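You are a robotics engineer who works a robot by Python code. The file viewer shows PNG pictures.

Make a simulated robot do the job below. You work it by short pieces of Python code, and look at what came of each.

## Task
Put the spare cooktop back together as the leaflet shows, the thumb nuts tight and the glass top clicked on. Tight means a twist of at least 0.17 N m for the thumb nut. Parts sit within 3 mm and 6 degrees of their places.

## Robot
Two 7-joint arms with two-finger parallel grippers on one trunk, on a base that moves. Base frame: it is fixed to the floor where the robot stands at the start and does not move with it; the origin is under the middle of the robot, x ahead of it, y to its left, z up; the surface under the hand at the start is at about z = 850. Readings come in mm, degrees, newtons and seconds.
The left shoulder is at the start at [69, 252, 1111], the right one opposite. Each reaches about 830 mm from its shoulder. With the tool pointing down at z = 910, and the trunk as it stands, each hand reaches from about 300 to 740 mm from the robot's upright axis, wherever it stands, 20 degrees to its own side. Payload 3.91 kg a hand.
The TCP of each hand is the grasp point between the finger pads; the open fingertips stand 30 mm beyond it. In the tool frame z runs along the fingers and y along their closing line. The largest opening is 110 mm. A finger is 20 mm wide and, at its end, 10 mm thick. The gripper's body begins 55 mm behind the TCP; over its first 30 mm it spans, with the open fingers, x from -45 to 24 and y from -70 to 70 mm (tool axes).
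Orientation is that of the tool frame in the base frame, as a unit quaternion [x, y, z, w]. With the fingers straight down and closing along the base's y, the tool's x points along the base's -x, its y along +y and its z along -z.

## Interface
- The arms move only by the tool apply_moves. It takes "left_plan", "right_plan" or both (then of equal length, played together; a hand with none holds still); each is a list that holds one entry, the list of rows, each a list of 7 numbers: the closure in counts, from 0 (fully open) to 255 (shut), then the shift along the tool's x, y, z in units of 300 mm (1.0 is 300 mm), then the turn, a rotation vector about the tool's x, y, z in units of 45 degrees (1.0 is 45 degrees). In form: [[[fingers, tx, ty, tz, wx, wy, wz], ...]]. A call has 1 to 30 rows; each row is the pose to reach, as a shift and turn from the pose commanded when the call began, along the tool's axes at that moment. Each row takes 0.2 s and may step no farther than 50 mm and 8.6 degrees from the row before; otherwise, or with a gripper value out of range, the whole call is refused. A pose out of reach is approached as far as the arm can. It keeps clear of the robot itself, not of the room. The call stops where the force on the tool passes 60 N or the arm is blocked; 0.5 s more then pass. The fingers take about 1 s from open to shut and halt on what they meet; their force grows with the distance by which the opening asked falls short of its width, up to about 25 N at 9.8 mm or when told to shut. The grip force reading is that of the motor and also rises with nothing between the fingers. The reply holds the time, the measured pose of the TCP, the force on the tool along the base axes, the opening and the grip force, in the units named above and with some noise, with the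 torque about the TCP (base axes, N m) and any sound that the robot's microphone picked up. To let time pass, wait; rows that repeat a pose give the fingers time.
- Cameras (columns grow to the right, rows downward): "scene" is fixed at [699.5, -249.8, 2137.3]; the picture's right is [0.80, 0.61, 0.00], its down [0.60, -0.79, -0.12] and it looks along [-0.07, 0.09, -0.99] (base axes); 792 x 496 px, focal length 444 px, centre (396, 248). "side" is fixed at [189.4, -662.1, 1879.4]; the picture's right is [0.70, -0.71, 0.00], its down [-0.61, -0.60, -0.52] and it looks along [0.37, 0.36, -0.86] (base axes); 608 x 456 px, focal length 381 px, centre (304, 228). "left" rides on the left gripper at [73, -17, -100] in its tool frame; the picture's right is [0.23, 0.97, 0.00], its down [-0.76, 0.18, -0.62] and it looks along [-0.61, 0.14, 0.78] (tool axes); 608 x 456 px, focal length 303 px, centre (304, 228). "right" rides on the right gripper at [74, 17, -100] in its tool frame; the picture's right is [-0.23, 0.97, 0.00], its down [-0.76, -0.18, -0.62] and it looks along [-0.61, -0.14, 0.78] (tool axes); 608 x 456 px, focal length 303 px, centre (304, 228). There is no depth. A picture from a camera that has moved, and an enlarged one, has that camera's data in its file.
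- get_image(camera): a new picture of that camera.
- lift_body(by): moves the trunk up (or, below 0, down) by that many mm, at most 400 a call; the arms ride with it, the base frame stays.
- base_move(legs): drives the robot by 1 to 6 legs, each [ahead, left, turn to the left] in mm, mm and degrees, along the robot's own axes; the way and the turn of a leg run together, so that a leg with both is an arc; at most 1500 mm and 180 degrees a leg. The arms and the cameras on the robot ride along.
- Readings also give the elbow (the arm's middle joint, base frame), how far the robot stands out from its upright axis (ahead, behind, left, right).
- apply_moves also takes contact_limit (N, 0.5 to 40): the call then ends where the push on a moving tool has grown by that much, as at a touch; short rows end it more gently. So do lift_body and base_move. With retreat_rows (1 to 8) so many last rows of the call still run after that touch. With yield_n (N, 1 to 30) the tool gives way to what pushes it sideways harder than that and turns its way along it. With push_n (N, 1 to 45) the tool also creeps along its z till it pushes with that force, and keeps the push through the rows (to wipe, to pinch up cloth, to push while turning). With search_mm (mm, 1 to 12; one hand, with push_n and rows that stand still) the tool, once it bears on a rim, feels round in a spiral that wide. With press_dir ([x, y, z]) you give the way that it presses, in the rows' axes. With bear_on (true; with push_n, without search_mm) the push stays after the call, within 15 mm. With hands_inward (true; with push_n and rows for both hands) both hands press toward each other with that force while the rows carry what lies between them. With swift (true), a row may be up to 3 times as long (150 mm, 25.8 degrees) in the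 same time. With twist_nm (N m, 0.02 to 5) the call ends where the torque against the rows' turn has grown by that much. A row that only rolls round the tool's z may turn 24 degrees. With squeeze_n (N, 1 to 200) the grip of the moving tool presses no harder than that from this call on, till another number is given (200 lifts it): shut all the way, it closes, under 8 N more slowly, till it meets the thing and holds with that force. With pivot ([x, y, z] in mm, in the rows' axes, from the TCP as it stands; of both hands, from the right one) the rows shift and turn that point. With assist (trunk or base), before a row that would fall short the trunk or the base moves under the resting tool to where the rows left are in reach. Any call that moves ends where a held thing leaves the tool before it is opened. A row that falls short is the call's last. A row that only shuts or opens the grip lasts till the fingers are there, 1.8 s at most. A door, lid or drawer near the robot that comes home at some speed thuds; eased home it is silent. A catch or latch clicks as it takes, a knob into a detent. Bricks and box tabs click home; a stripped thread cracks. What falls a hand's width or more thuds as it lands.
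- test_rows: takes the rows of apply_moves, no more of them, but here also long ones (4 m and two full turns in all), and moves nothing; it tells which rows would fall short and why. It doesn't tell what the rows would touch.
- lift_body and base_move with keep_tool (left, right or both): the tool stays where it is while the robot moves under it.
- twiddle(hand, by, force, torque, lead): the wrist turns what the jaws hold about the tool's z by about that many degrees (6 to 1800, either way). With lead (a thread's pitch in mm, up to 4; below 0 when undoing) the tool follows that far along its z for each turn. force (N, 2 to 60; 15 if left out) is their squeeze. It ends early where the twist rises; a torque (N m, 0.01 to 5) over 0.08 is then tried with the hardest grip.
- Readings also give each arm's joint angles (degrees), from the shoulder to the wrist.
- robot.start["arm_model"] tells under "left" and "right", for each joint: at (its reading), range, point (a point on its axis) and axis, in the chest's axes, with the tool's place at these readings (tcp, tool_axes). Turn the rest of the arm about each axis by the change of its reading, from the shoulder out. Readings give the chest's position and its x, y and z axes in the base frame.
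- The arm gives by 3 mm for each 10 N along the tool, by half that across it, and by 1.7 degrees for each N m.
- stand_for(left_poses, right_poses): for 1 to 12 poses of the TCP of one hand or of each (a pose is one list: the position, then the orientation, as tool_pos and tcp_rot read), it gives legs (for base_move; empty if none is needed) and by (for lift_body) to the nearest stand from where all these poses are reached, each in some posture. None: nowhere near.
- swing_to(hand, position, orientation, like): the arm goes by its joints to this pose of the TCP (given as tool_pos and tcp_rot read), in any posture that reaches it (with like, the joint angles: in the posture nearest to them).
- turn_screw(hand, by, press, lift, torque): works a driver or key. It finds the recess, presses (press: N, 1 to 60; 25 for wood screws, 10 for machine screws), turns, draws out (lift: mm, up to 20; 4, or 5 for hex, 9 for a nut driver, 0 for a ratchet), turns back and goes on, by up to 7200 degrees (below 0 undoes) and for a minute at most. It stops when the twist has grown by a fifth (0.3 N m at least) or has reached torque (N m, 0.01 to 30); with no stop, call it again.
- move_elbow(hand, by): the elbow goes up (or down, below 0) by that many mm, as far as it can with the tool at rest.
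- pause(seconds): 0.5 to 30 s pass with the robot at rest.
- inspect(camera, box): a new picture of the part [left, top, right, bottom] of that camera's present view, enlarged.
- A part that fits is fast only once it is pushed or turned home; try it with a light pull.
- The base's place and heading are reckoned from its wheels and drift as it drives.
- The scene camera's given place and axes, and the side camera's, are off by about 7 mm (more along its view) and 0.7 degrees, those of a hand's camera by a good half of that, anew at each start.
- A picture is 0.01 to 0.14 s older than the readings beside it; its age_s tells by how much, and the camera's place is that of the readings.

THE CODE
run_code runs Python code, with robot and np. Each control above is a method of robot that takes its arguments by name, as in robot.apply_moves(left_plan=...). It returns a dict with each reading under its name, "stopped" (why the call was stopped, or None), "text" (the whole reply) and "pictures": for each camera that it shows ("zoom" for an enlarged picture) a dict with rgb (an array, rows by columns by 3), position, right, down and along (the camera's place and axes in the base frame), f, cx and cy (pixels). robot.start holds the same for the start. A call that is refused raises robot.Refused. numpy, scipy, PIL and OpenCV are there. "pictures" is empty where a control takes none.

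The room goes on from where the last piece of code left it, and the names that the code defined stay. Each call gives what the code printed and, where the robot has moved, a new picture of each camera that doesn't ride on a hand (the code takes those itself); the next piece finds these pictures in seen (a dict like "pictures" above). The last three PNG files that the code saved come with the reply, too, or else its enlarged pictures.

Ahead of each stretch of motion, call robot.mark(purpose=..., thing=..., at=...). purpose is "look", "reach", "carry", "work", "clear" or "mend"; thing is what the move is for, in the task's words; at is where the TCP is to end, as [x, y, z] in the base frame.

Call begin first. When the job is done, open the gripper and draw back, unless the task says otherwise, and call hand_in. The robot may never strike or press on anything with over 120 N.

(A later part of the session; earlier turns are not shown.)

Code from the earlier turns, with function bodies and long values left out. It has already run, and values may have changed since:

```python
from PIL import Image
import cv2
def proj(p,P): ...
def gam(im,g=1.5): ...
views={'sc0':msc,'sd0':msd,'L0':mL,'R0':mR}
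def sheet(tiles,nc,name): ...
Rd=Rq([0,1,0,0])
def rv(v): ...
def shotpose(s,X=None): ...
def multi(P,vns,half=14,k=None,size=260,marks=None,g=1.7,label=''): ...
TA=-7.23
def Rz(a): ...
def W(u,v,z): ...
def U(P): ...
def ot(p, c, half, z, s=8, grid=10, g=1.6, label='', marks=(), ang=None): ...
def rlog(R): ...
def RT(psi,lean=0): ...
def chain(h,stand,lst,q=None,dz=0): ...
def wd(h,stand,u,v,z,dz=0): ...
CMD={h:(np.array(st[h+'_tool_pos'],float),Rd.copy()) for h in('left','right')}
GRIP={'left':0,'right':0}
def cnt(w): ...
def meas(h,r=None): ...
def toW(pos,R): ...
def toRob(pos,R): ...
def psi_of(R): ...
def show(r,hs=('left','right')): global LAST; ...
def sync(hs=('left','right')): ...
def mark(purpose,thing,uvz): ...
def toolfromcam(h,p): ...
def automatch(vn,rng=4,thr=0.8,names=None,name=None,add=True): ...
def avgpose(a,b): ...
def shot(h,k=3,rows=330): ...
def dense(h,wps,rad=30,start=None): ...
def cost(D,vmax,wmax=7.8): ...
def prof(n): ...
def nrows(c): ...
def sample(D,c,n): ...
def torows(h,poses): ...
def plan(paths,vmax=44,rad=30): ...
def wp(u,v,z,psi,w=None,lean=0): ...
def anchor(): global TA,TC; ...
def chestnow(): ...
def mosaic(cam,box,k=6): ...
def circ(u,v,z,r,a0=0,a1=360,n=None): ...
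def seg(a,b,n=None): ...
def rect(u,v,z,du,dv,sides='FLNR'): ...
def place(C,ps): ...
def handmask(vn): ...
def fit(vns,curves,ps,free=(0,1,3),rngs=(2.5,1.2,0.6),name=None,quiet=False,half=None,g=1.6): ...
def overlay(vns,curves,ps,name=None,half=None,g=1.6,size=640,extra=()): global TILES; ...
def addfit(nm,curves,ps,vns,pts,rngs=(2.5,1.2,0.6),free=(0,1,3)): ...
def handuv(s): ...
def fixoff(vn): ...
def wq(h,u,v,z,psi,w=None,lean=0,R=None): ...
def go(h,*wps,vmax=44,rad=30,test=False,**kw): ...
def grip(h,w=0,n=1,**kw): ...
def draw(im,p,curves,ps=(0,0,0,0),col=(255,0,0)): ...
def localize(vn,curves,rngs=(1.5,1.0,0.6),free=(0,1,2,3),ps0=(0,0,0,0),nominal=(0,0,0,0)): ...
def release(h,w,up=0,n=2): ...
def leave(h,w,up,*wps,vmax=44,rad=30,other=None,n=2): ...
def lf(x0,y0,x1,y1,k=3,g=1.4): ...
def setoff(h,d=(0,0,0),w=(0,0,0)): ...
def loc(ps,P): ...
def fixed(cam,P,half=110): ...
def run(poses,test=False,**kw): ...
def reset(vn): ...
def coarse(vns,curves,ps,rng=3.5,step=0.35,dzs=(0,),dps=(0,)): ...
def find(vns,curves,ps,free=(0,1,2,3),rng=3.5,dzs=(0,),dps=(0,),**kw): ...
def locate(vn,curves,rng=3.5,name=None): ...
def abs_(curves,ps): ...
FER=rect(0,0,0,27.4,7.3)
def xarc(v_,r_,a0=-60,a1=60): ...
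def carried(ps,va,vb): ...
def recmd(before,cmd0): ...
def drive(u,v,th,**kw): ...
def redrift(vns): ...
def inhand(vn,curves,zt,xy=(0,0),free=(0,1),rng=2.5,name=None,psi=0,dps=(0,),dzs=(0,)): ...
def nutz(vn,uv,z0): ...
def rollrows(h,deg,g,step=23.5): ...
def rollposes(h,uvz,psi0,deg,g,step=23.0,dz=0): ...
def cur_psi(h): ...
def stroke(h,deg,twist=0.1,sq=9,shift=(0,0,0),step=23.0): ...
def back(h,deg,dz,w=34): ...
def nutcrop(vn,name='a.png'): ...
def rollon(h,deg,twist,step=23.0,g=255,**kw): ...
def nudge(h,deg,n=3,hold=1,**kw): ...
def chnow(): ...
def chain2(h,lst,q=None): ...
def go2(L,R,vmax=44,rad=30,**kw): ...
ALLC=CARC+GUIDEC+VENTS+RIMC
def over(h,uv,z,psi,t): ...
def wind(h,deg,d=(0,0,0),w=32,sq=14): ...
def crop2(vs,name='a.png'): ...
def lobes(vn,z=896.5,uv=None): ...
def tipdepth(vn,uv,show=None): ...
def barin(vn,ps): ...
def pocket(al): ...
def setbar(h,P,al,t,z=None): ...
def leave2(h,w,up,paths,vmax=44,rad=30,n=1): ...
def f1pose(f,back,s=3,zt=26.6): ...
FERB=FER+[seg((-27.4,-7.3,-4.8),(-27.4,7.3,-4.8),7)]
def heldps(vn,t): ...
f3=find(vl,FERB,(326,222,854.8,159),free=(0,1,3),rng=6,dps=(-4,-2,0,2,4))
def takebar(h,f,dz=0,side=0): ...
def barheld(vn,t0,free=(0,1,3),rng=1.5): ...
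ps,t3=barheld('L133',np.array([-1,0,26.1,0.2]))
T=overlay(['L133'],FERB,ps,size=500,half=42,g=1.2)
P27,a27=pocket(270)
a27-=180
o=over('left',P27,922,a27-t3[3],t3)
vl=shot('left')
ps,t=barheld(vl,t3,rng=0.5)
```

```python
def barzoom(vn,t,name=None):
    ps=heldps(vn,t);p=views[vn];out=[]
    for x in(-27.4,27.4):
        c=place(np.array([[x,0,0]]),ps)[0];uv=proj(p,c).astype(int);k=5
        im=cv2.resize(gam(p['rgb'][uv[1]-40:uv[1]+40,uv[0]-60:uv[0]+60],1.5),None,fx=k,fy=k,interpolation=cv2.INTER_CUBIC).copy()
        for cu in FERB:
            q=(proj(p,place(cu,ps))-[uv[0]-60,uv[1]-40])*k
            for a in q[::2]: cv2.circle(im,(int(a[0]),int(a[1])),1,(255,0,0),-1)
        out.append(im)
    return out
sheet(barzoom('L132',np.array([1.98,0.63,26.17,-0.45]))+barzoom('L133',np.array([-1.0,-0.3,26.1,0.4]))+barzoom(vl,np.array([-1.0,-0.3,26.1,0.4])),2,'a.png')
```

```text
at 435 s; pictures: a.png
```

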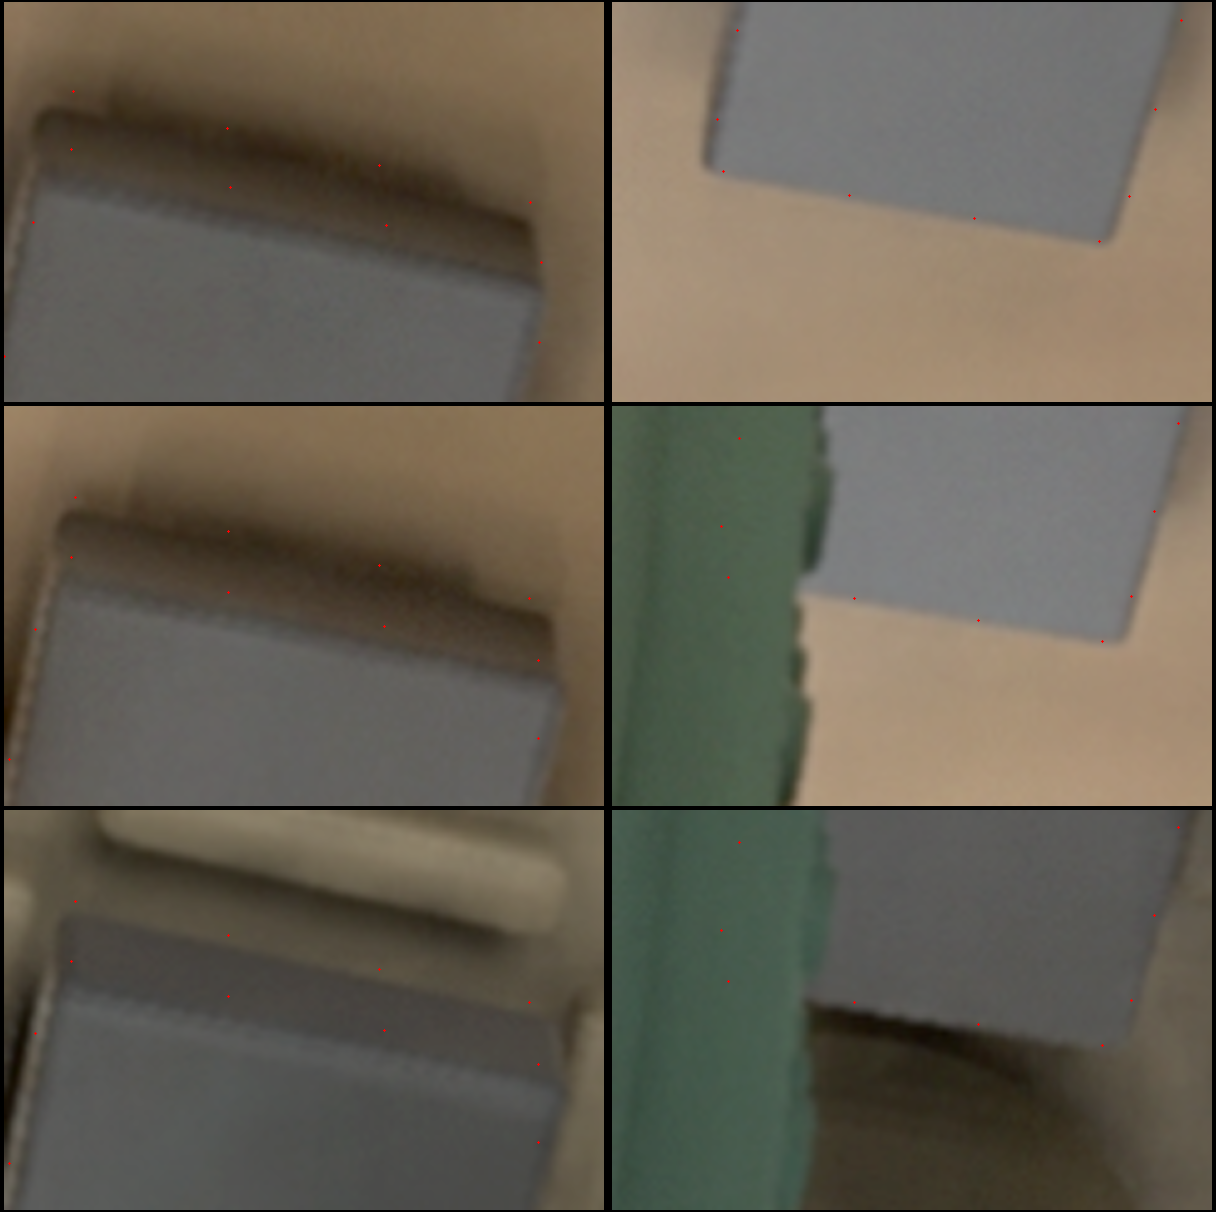

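```python
for v,t in(('L132',[1.4,0.63,27,-0.45]),('L133',[-1.6,-0.1,26.8,0.4]),(vl,[-1.6,-0.1,26.8,0.4])):
    ps0=heldps(v,np.array(t));ps=fit(v,FER,ps0,free=(0,1,2,3),rngs=(0.45,0.35));p,R=shotpose(v.lower());print(((W(*ps[:3])-p)@R).round(2),round(ps[3]-ps0[3]+t[3],2))
t3=np.array([-1.6,-0.1,26.7,0.4]);psi=a27-t3[3]
r=go('left',over('left',P27,918.6,psi,t3))
vl=shot('left');locate(vl,ALLC,3);print(heldps(vl,t3).round(2),P27,a27);overlay([vl],FER,heldps(vl,t3),'a.png',size=500,half=42,g=1.2)
```

```text
fit ['L132'] [325.88 222.23 853.58 158.45  -0.2    0.06] n 67 med 0.04 in 100%
[ 0.62  0.77 27.77] -0.47
fit ['L133'] [326.53 223.32 853.87 159.77  -0.21   0.13] n 30 med 0.11 in 100%
[-2.01 -0.14 27.09] 0.9
fit ['L134'] [ 40.37 -49.93 894.07  89.65  -0.13  -0.04] n 27 med 0.07 in 100%
[-1.91  0.18 26.95] 0.16
t 435.2 stopped: None ["left joints allow a turn about the tool's z of: [180.0, -160.0]"]
 l uvz [ 41.6 -51.  918.8] psi 89.7 tilt [ 0.2 -0.2] m-c [ 1.6 -1.6 -1.3] [-0.3 -0.2  0.3] w 14.1 gf 13.3 F [-0.8, 0.2, -1.2] T [0.01, -0.03, -0.01] q [121, 66, -95, 140, -91, 88, 13]
fit ['L135'] [ 1.48  0.1  -0.98 -0.18  0.    0.  ] n 678 med 0.11 in 95%
hand left (array([ 40.32, -51.07, 919.32]), np.float64(89.84), array([ 0.18, -0.22])) off [ 0.52 -1.4  -0.76] [-0.35 -0.22  0.43]
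[ 40.5  -49.57 892.62  90.24  -0.22  -0.18] [ 40.52931018 -49.87643378] 89.8716162754697
at 435 s; pictures: scene, side, a.png
```

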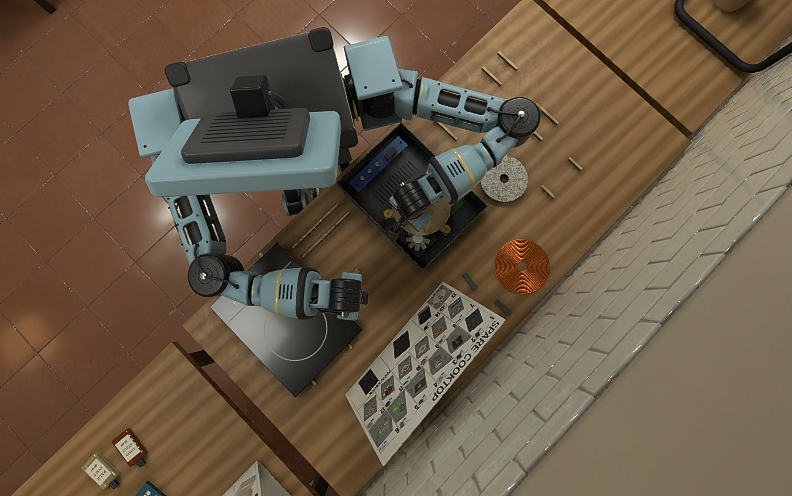

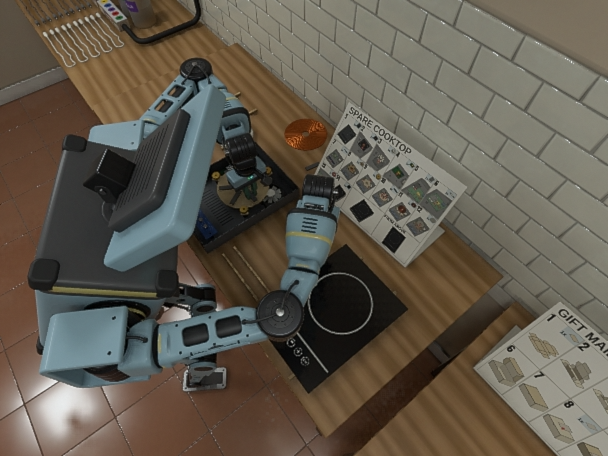

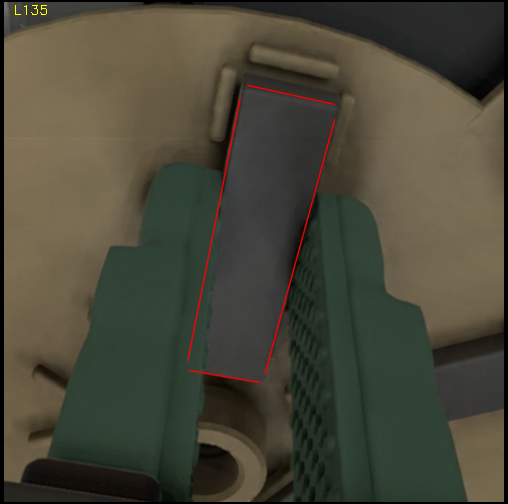

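```python
t3=np.array([-1.85,0,27.0,0.3]);psi=a27-t3[3];mark('carry','ferrite bar',(*P27,914.5))
r=go('left',over('left',P27,918.2,psi,t3),over('left',P27,913.4,psi,t3),vmax=2.5,rad=0,contact_limit=3)
vl=shot('left');locate(vl,ALLC,3);print(heldps(vl,t3).round(2),P27,a27);overlay([vl],FER,np.r_[P27,887.3,a27],'a.png',size=500,half=42,g=1.2)
```

```text
t 436.2 stopped: stopped in row 3 (left hand): the force on the tool changed by as much as was asked; the commanded pose now lies on the row's line, as far along as the tool got ["left joints allow a turn about the tool's z of: [180.0, -160.0]", "stopped in row 3 (left hand): the force on the tool changed by as much as was asked; the commanded pose now lies on the row's line, as far along as the tool got"]
 l uvz [ 41.5 -51.2 918.8] psi 89.3 tilt [-0.2  0.2] m-c [ 1.4 -1.1  4.6] [-0.2 -0.   0.1] w 14.1 gf 13.4 F [-0.5, 0.2, -0.4] T [-0.02, -0.01, 0.0] q [121, 66, -95, 140, -91, 88, 13]
fit ['L136'] [ 1.35 -0.41 -0.64 -0.12  0.    0.  ] n 689 med 0.12 in 95%
hand left (array([ 40.  , -51.02, 918.8 ]), np.float64(89.3), array([-0.2 ,  0.17])) off [ 0.04 -0.8   0.27] [-0.14  0.01  0.12]
[ 39.93 -49.09 891.8   89.6    0.17   0.2 ] [ 40.52931018 -49.87643378] 89.8716162754697
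at 436 s; pictures: scene, side, a.png
```

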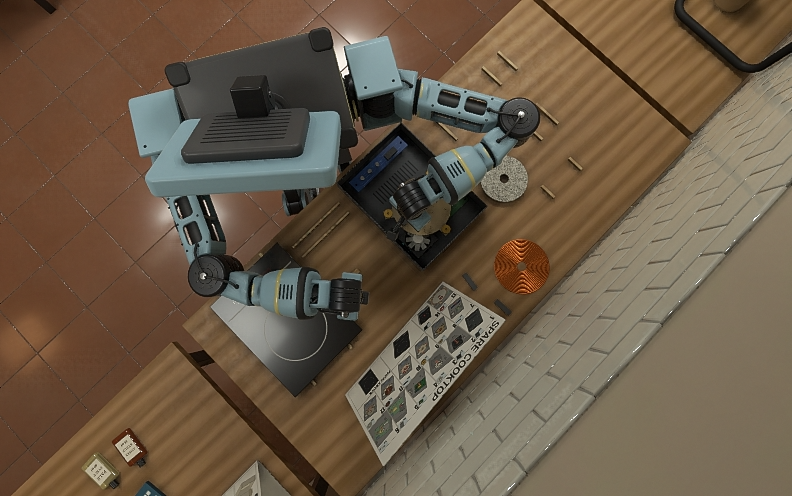

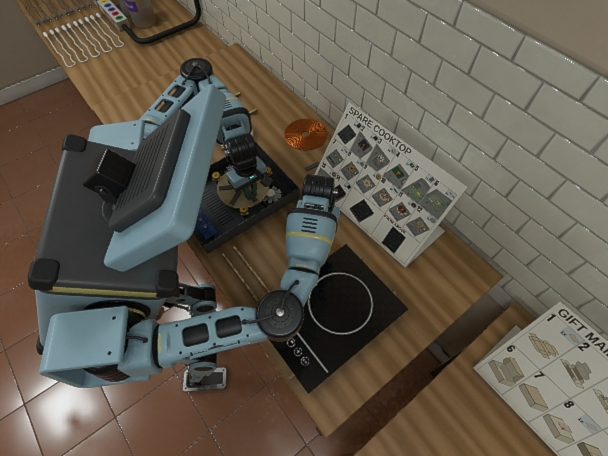

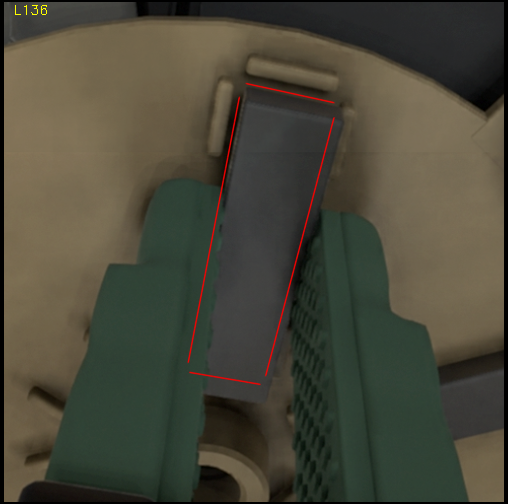

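```python
Pq=P27+[0.1,-0.35]
r=go('left',over('left',Pq,918.7,psi,t3),over('left',Pq,913.2,psi,t3),vmax=2.5,rad=0,contact_limit=3)
vl=shot('left');locate(vl,ALLC,3);print(heldps(vl,t3).round(2),P27,a27);overlay([vl],FER,np.r_[P27,887.3,a27],'a.png',size=500,half=42,g=1.2)
```

```text
t 437.8 stopped: stopped in row 5 (left hand): the force on the tool changed by as much as was asked; the commanded pose now lies on the row's line, as far along as the tool got ["left joints allow a turn about the tool's z of: [180.0, -160.0]", "stopped in row 5 (left hand): the force on the tool changed by as much as was asked; the commanded pose now lies on the row's line, as far along as the tool got"]
 l uvz [ 42.4 -52.1 914.6] psi 89.3 tilt [-0.2  0.2] m-c [ 1.7 -1.1  1.7] [ 0.   0.2 -0.2] w 14.1 gf 13.2 F [1.0, -0.5, -0.1] T [0.0, 0.02, 0.0] q [121, 66, -95, 140, -92, 87, 12]
fit ['L137'] [ 1.7  -0.48 -0.35 -0.12  0.    0.  ] n 664 med 0.12 in 96%
hand left (array([ 40.94, -51.8 , 915.22]), np.float64(89.31), array([-0.21,  0.18])) off [ 0.37 -0.53  0.62] [ 0.04  0.22 -0.14]
[ 40.86 -49.87 888.23  89.61   0.18   0.21] [ 40.52931018 -49.87643378] 89.8716162754697
at 438 s; pictures: scene, side, a.png
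```

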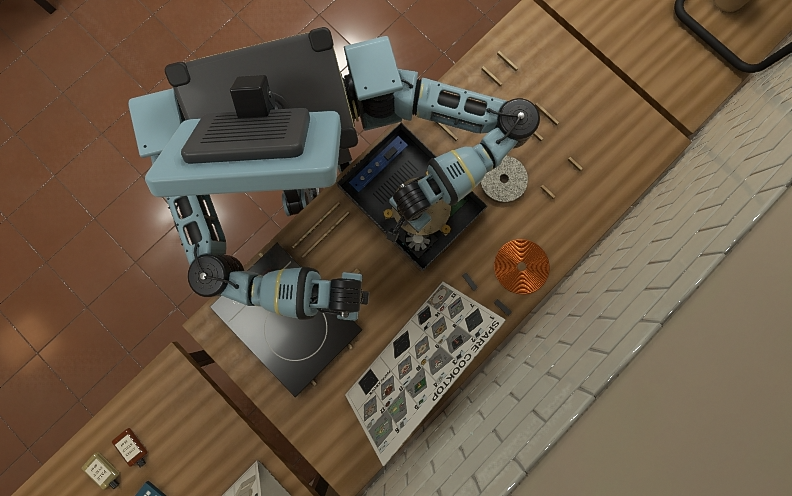

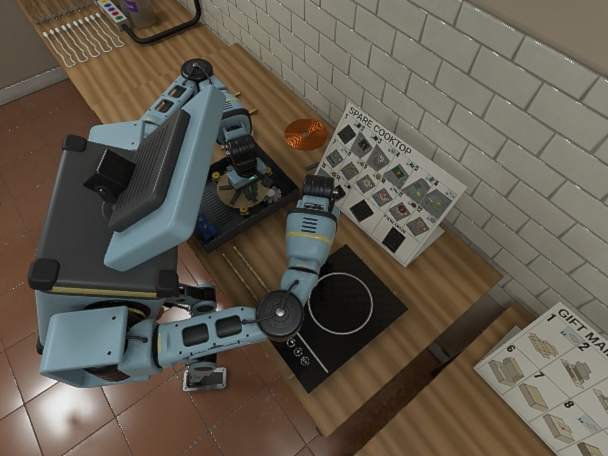

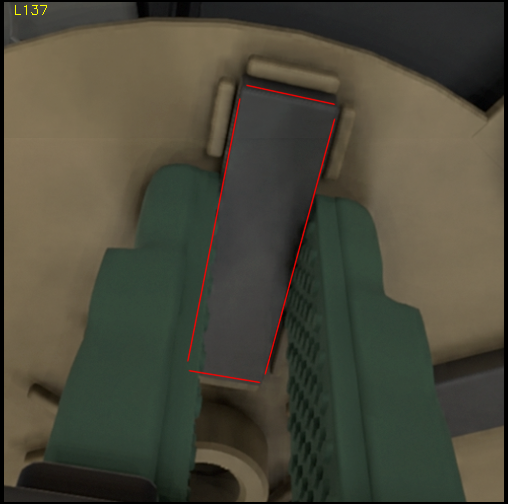

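```python
Pt=W(430,-92,920);good=[]
for vn,p in views.items():
    try:
        d=(Pt-p['position'])@p['along'];uv=proj(p,Pt);H_,W_=p['rgb'].shape[:2]
        if d>50 and 0<uv[0]<W_ and 0<uv[1]<H_ and handmask(vn)[int(uv[1]),int(uv[0])]==0: good.append((vn,U(p['position']).round(0).tolist()))
    except Exception as e: pass
print(good)
TILES=[];vs=[g[0] for g in good if g[1][1]>-60][:8]
E=[np.array([W(236,-107,850),W(386,-97,1112)])]
if vs: sheet(multi(W(380,-95,940),vs,half=160,size=450,g=1.4,marks=E),4,'a.png')
```

```text
[('sc0', [180.0, -250.0, 2135.0]), ('sd0', [-269.0, -727.0, 1883.0]), ('sc129', [180.0, -250.0, 2135.0]), ('si130', [-269.0, -727.0, 1883.0])]
at 438 s; pictures: none, as the robot has not moved
```

```python
mark('reach','ferrite bar',(291,-12,915))
r=leave2('left',23,0,{'left':[wq('left',45,-50,962,86,23),wq('left',200,0,968,25,60),wq('left',283,-8,955,-3,82),wq('left',291,-12,915,-3,82)]})
vl=shot('left');fixoff(vl)
f4=find(vl,FER,(292,-51,854.8,-6.5),free=(0,1,3),rng=6,dps=(-4,-2,0,2,4))
im=draw(gam(views[vl]['rgb'],1.3).copy(),views[vl],FER,f4)
draw(im,views[vl],[seg((237,-104,850),(387,-93,1112),30)],col=(0,255,0))
Image.fromarray(im).save('a.png')
```

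```text
t 442.0 stopped: None ["left joints allow a turn about the tool's z of: [40.0, -290.0]"]
 l uvz [291.7 -10.3 914.4] psi -2.9 tilt [ 0.  -0.1] m-c [1.2 1.  0. ] [-0.   0.2  0. ] w 82.0 gf 0.0 F [0.7, 0.9, -0.4] T [0.01, 0.01, 0.01] q [118, 61, -92, 88, -90, 88, -126]
hand left (array([291.53, -10.77, 914.56]), np.float64(-2.85), array([-0.03, -0.05])) off [0.89 0.69 0.18] [-0.01  0.25  0.01]
fit ['L138'] [293.01 -50.93 854.8   -8.42   0.     0.  ] n 43 med 0.04 in 91%
at 442 s; pictures: scene, side, a.png
```

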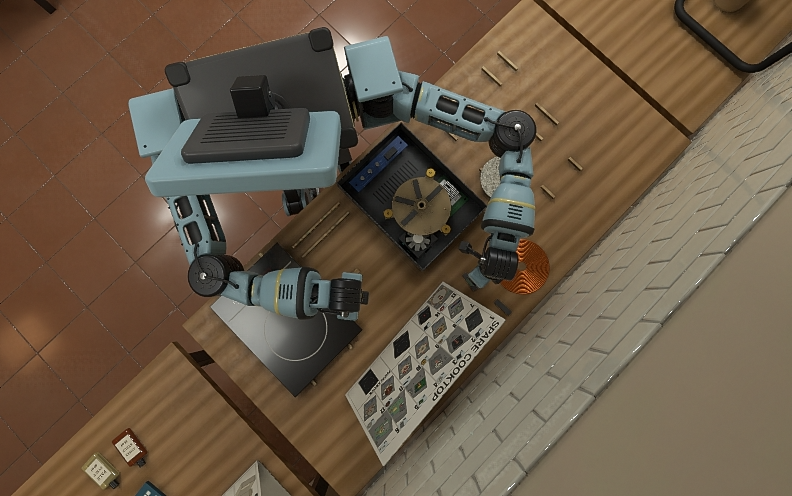

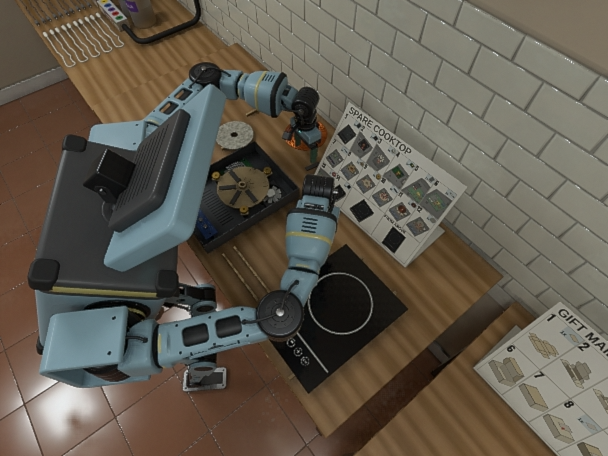

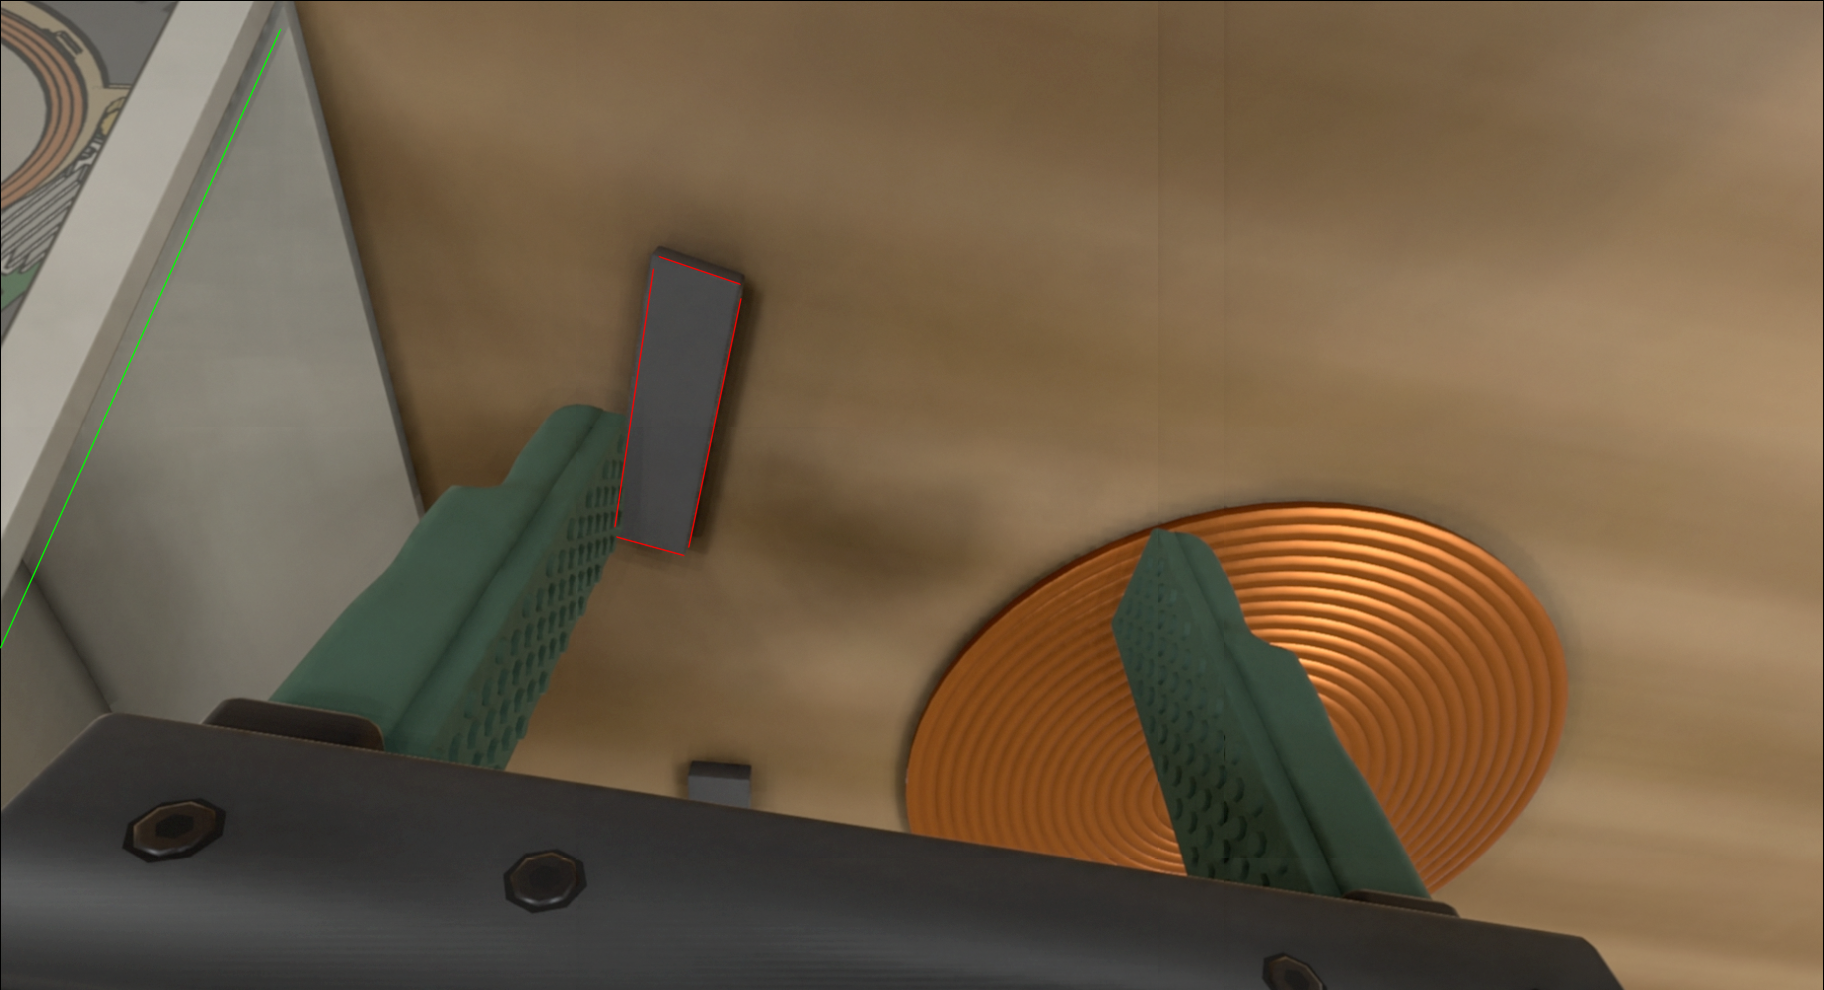

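```python
p=views[vl]
def hit(p,px,z):
    d=p['along']+p['right']*(px[0]-p['cx'])/p['f']+p['down']*(px[1]-p['cy'])/p['f'];return U(p['position']+d*(z-p['position'][2])/d[2]).round(1)
for px,z in(((297,10),850),((425,515),850),((22,562),853),((110,710),853),((690,776),854.8),((750,779),854.8)): print(px,hit(p,px,z))
COILR=[circ(0,0,0,80.3)]
co=find(vl,COILR,(369,88,852,0),free=(0,1),rng=5)
for z in (936,951,966):
    u=237+150*(z-850)/262;best=None
    # the board's side edge seen in the picture, at that height
    for t in np.linspace(0,1,400):
        q=hit(p,np.array([282,0])*(1-t)+np.array([0,615])*t,z)
        if best is None or abs(q[0]-u)<best[0]: best=(abs(q[0]-u),q)
    print(z,best)
sheet([ot(vl,(330,-30),(110,110),852,s=4,grid=20,g=1.3,marks=abs_(COILR,co))],1,'a.png')
```

```text
(297, 10) [ 241.8 -106.4  849.9]
(425, 515) [ 323.8 -100.6  849.9]
(22, 562) [ 347.5 -181.8  852.9]
(110, 710) [ 387.3 -178.7  852.9]
(690, 776) [383.9 -45.5 854.7]
(750, 779) [382.4 -30.9 854.7]
fit ['L138'] [369.19  87.27 852.     0.     0.     0.  ] n 130 med 0.06 in 99%
936 (np.float64(0.03664122137405457), array([ 286.2, -101.7,  935.9]))
951 (np.float64(19.024427480916017), array([275.8, -87.8, 950.9]))
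966 (np.float64(40.912213740458014), array([262.5, -71.9, 965.9]))
at 442 s; pictures: a.png
```

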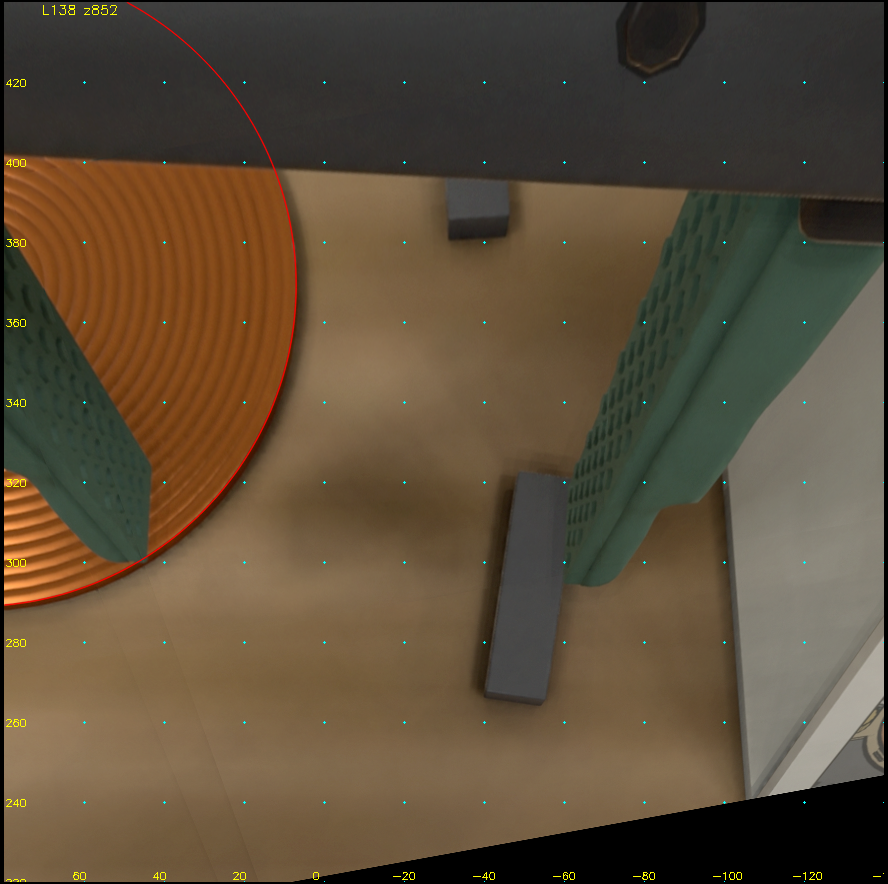

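```python
mark('reach','ferrite bar',(295.3,-24,881))
r=go('left',(295.3,-24,897,-5,80),(295.3,-24,881.0,-5,80),vmax=15,rad=6,contact_limit=5)
vl=shot('left');fixoff(vl)
f4=find(vl,FER,f4,free=(0,1,3),rng=3);g=fit(vl,FER,f4,free=(0,1,2,3),rngs=(0.5,0.4));p,R=shotpose(vl.lower());print(((W(*f4[:3])-p)@R).round(2),((W(*g[:3])-p)@R).round(2))
Image.fromarray(draw(gam(views[vl]['rgb'],1.3).copy(),views[vl],FER,f4)).resize((1216,660)).save('a.png')
```

```text
t 444.1 stopped: None ["left joints allow a turn about the tool's z of: [40.0, -300.0]"]
 l uvz [296.7 -24.1 882.7] psi -4.9 tilt [0.5 0.1] m-c [2.4 0.3 1.9] [ 0.1 -0.2  0.1] w 80.0 gf 0.1 F [0.4, 0.0, 1.3] T [-0.01, 0.02, 0.01] q [115, 59, -93, 86, -92, 84, -128]
hand left (array([295.95, -24.73, 882.85]), np.float64(-4.93), array([0.48, 0.15])) off [ 1.54 -0.04  2.03] [ 0.14 -0.23  0.08]
fit ['L139'] [293.71 -50.59 854.8   -8.36   0.     0.  ] n 48 med 0.05 in 94%
fit ['L139'] [293.58 -50.57 855.1   -8.35   0.     0.  ] n 46 med 0.03 in 98%
[  0.23 -26.05  27.96] [  0.36 -26.04  27.66]
at 444 s; pictures: scene, side, a.png
```

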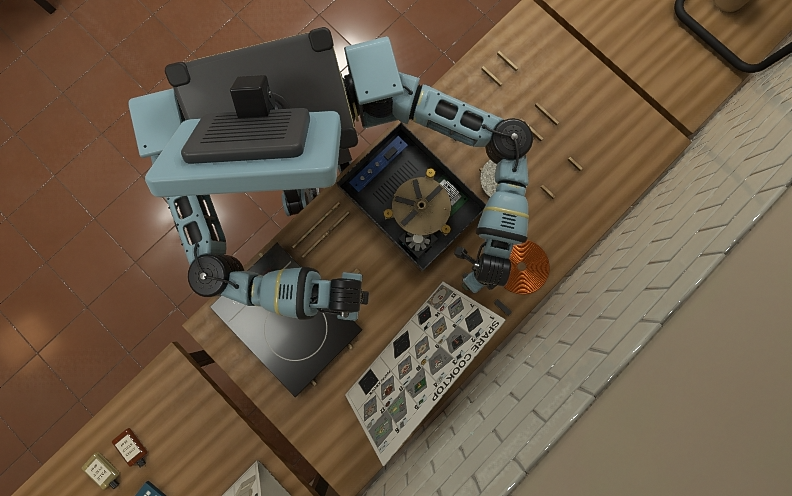

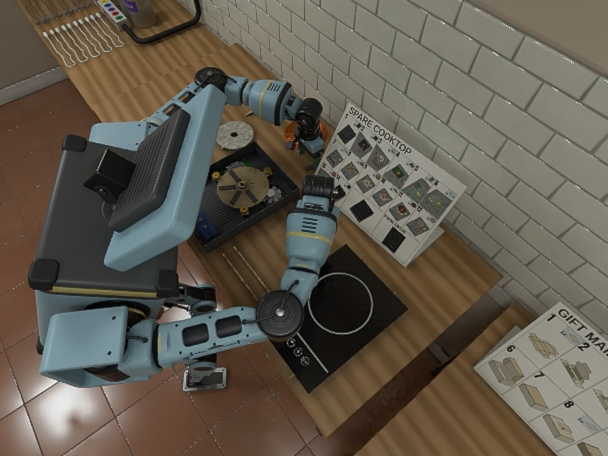

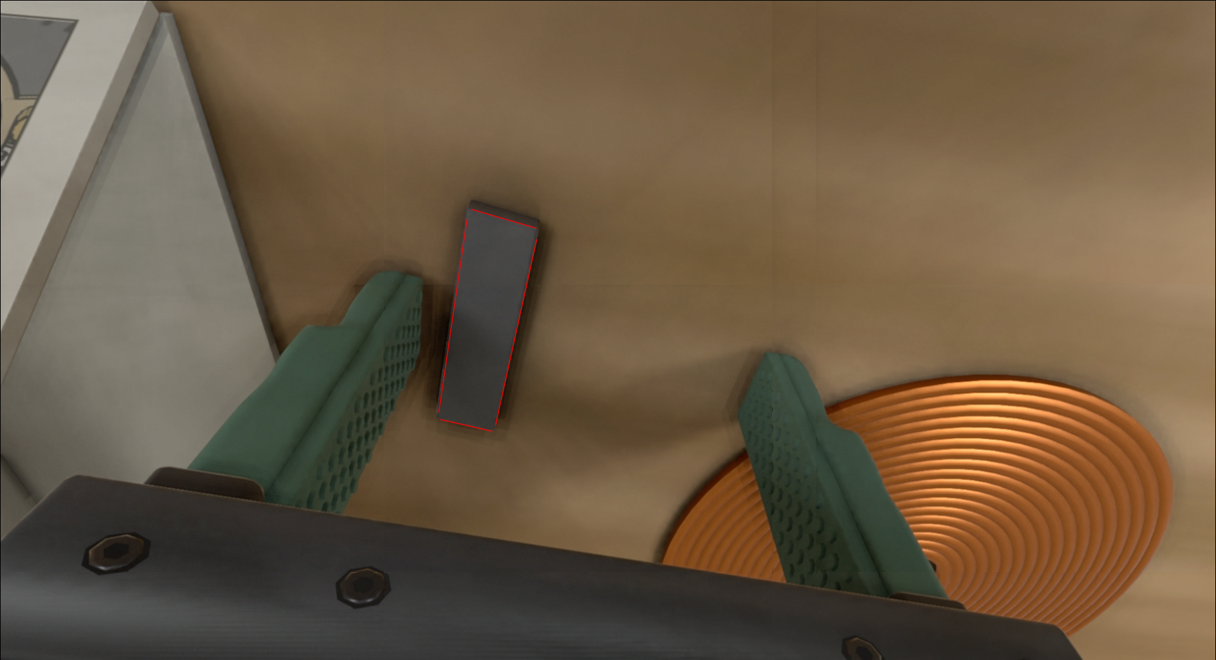

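```python
p,R=CMD['left'];pn=p+[0,0,-1.6]
r=run({'left':[(pn,R,cnt(w)) for w in (74,60,46,32,20)]+[(pn,R,255)]},squeeze_n=15)
vl=shot('left');fixoff(vl)
def barfit(vn,t0):
    t0=np.array(t0,float);ps0=heldps(vn,t0);p,R=shotpose(vn.lower())
    c=coarse(vn,FERB,ps0,2.5,step=0.25,dzs=(-1,0,1));ps=fit(vn,FER,c,free=(0,1,2,3),rngs=(0.5,0.4,0.35),quiet=True)
    t=np.r_[(W(*ps[:3])-p)@R,ps[3]-ps0[3]+t0[3]];print('in tool',t.round(2));return t
t4=barfit(vl,(0,0,26.3,0));sheet(barzoom(vl,t4),2,'a.png')
```

```text
t 446.8 stopped: None ["left joints allow a turn about the tool's z of: [40.0, -300.0]"]
 l uvz [294.7 -23.8 879.2] psi -4.9 tilt [0.3 0.1] m-c [ 0.4  0.8 -0. ] [ 0.1 -0.1  0.1] w 14.3 gf 10.3 F [0.0, 0.4, 0.9] T [0.01, -0.02, -0.01] q [115, 59, -93, 86, -92, 84, -128]
hand left (array([295.07, -25.05, 879.79]), np.float64(-4.95), array([0.41, 0.17])) off [ 0.66 -0.36  0.57] [ 0.16 -0.16  0.05]
in tool [ 0.13  0.33 26.5   0.11]
at 447 s; pictures: scene, side, a.png
```

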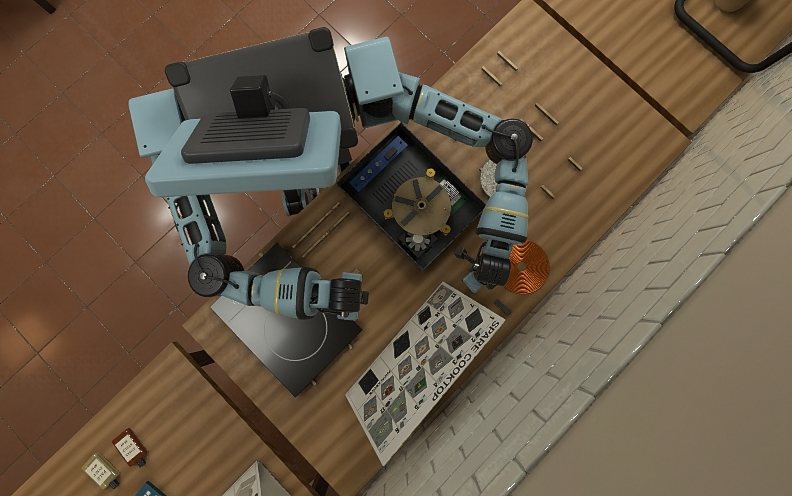

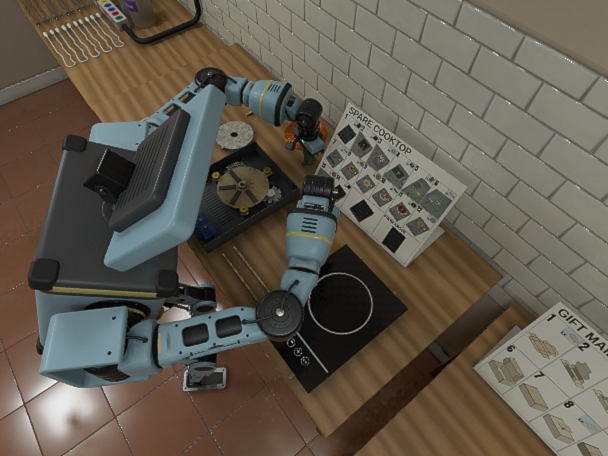

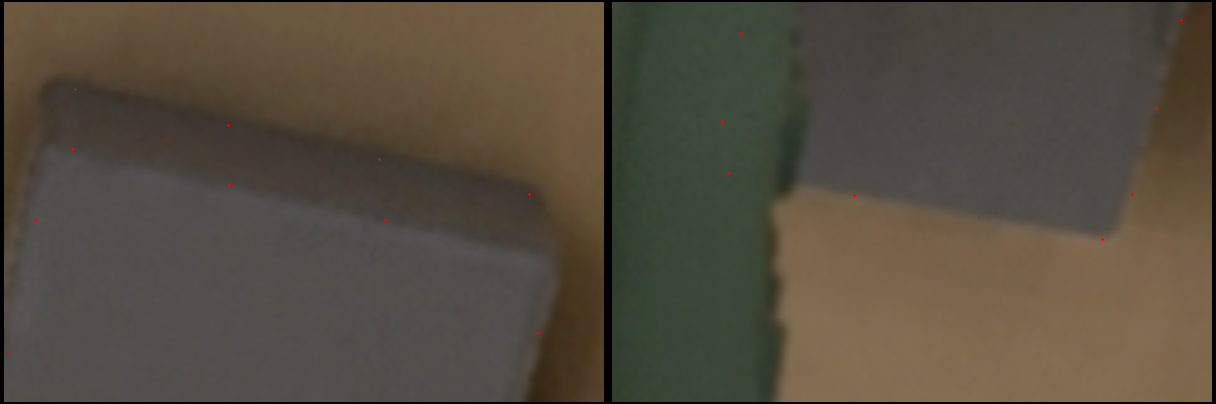

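```python
t4=np.array([0.2,0.2,26.4,0.1]);P33,a33=pocket(330);a33-=360
mark('carry','ferrite bar',(*P33,920.5))
o=over('left',P33,920.5,a33-t4[3],t4);setoff('left',(0.6,-1.0,0))
r=go('left',(290,-12,962,-6),(o[0]+25,o[1]+3,962,-28),(o[0],o[1],945,o[3]),o)
vl=shot('left');locate(vl,ALLC,4,'b.png');Image.open('b.png').resize((1216,660)).save('b.png')
t=barfit(vl,t4);print(heldps(vl,t4).round(2),P33,a33);sheet(barzoom(vl,t4),2,'a.png')
```

```text
t 449.0 stopped: None ["left joints allow a turn about the tool's z of: [50.0, -290.0]"]
 l uvz [ 83.2 -25.2 921.1] psi -30.0 tilt [0.  0.1] m-c [-0.3 -0.9  0.6] [ 0.1 -0.   0.2] w 14.1 gf 14.1 F [0.3, 0.0, -1.1] T [0.04, 0.0, 0.02] q [119, 72, -92, 134, -91, 89, -118]
fit ['L141'] [ 1.15 -0.25 -0.59 -0.13  0.    0.  ] n 332 med 0.12 in 90%
hand left (array([ 82.03, -24.88, 921.97]), np.float64(-29.9), array([-0.03,  0.12])) off [-1.33 -0.64  1.47] [0.12 0.03 0.33]
in tool [ 0.29 -0.13 25.91  0.64]
[ 81.95 -24.56 895.57 -29.8    0.12   0.03] [ 83.88648959 -24.97352242] -30.128383724530295
at 449 s; pictures: scene, side, b.png, a.png
```

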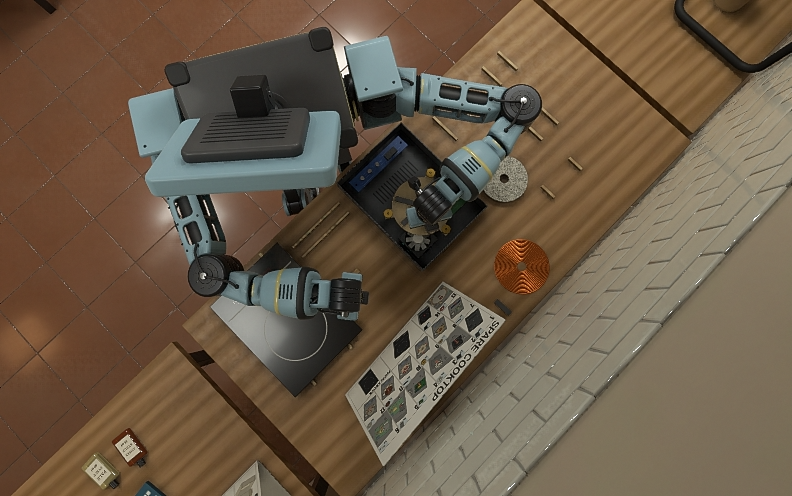

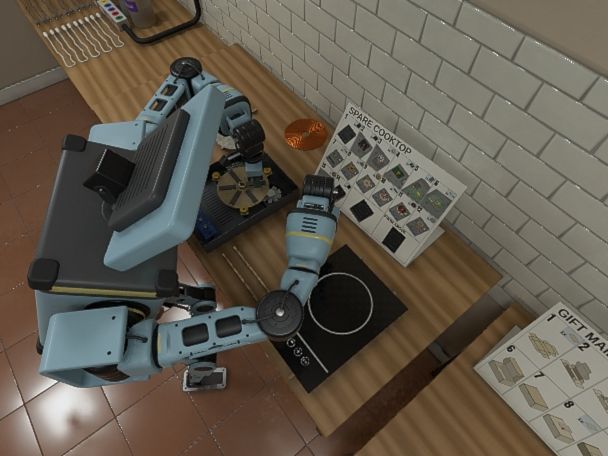

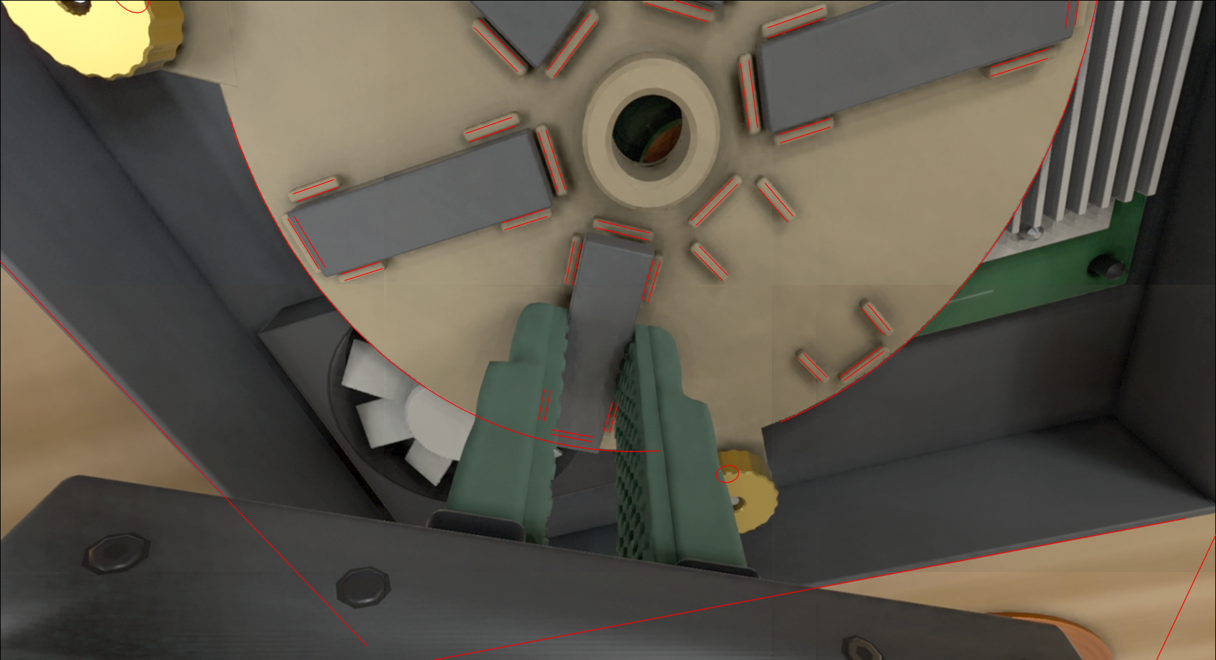

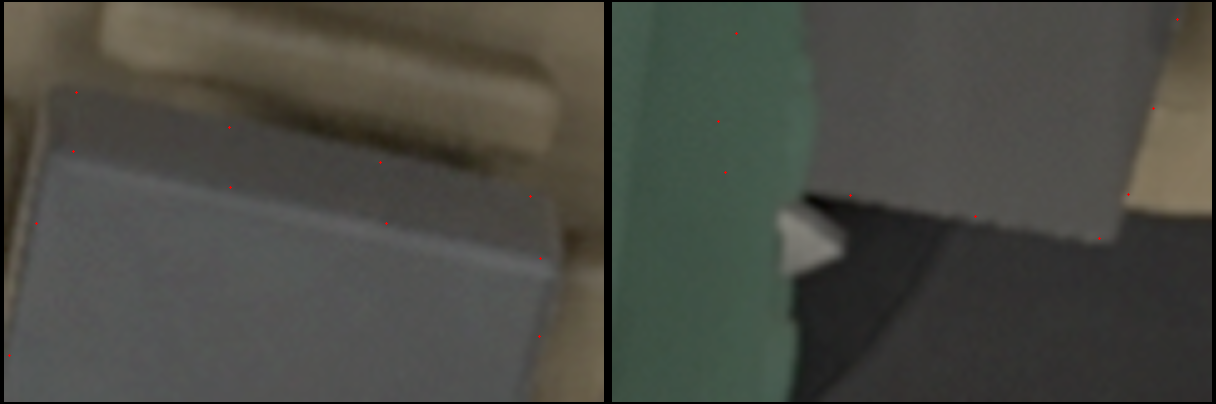

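```python
def seatbar(h,P,al,t):
    psi=al-t[3];zt=887.3+t[2];mark('carry','ferrite bar',(*P,zt))
    go(h,over(h,P,zt+4.6,psi,t));v=shot(h);locate(v,ALLC,3);ps=heldps(v,t);print(ps.round(2),P.round(2),round(al,2))
    r=go(h,over(h,P,ps[2]+t[2]-0.3,psi,t),over(h,P,zt-1.0,psi,t),vmax=2.5,rad=0,contact_limit=3)
    v=shot(h);locate(v,ALLC,3);print(heldps(v,t).round(2));overlay([v],FER,np.r_[P,887.3,al],'a.png',size=500,half=42,g=1.2);return v
t4=np.array([0.1,0.1,26.3,0.3]);vl=seatbar('left',P33,a33,t4)
```

```text
t 449.7 stopped: None ["left joints allow a turn about the tool's z of: [50.0, -290.0]"]
 l uvz [ 86.1 -23.6 918. ] psi -30.5 tilt [0.  0.2] m-c [1.  0.8 1.3] [ 0.3 -0.1  0.2] w 14.1 gf 13.2 F [0.0, -0.2, -0.1] T [0.03, -0.01, 0.02] q [118, 72, -92, 134, -92, 89, -119]
fit ['L142'] [ 0.85  0.66  0.15 -0.49  0.    0.  ] n 326 med 0.11 in 92%
hand left (array([ 85.48, -24.46, 918.13]), np.float64(-30.04), array([-0.01,  0.21])) off [0.24 0.02 1.4 ] [0.32 0.03 0.72]
[ 85.44 -24.23 891.83 -29.74   0.21   0.01] [ 83.89 -24.97] -30.13
t 450.8 stopped: stopped in row 3 (left hand): the force on the tool changed by as much as was asked; the commanded pose now lies on the row's line, as far along as the tool got ["left joints allow a turn about the tool's z of: [50.0, -290.0]", "stopped in row 3 (left hand): the force on the tool changed by as much as was asked; the commanded pose now lies on the row's line, as far along as the tool got"]
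 l uvz [ 85.1 -25.6 918.6] psi -31.1 tilt [ 0.4 -0.3] m-c [ 1.3 -0.7  7.4] [-0.  -0.4  0.1] w 14.1 gf 13.6 F [0.8, 0.2, -0.6] T [-0.01, 0.04, 0.03] q [118, 73, -92, 134, -92, 88, -119]
fit ['L143'] [ 1.89 -0.11  0.73 -0.46  0.    0.  ] n 331 med 0.11 in 94%
hand left (array([ 83.95, -24.65, 917.76]), np.float64(-30.65), array([ 0.35, -0.25])) off [-1.08 -0.08  1.07] [-0.11 -0.33  0.16]
[ 84.08 -24.63 891.46 -30.35  -0.25  -0.35]
at 451 s; pictures: scene, side, a.png
```

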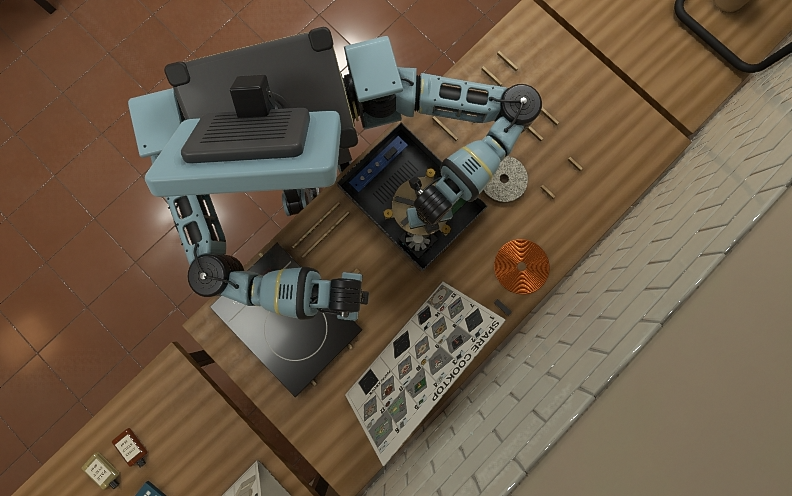

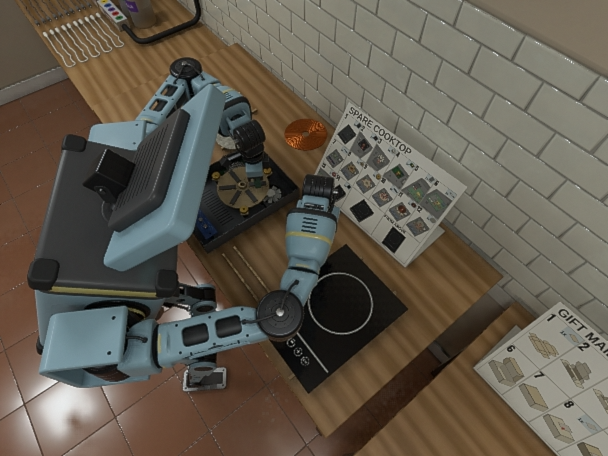

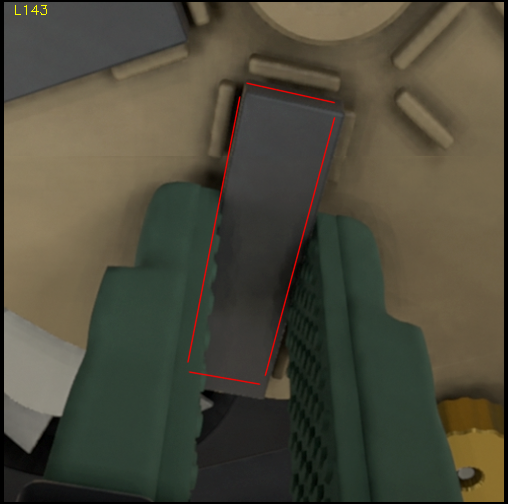

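```python
def tilted(vn,t,pit,rol=0):
    p,R=shotpose(vn.lower());Rm=Rz(-TA)@R@rv(np.radians([rol,pit,0]))@Rd.T@Rz(t[3]);yaw=np.degrees(np.arctan2(Rm[1,0],Rm[0,0]));w=np.degrees(rlog(Rm@Rz(-yaw)));return np.r_[U(p+R@t[:3]),yaw,w[:2]]
sheet(barzoom('L142',t4)+barzoom(vl,t4),2,'a.png')
ps=fit(vl,FER,heldps(vl,t4),free=(0,1,2,3,4,5),rngs=(1.5,1.0,0.5,0.4))
```

```text
fit ['L143'] [ 81.64 -23.94 896.43 -29.99   0.82   3.08] n 30 med 0.03 in 100%
at 451 s; pictures: a.png
```

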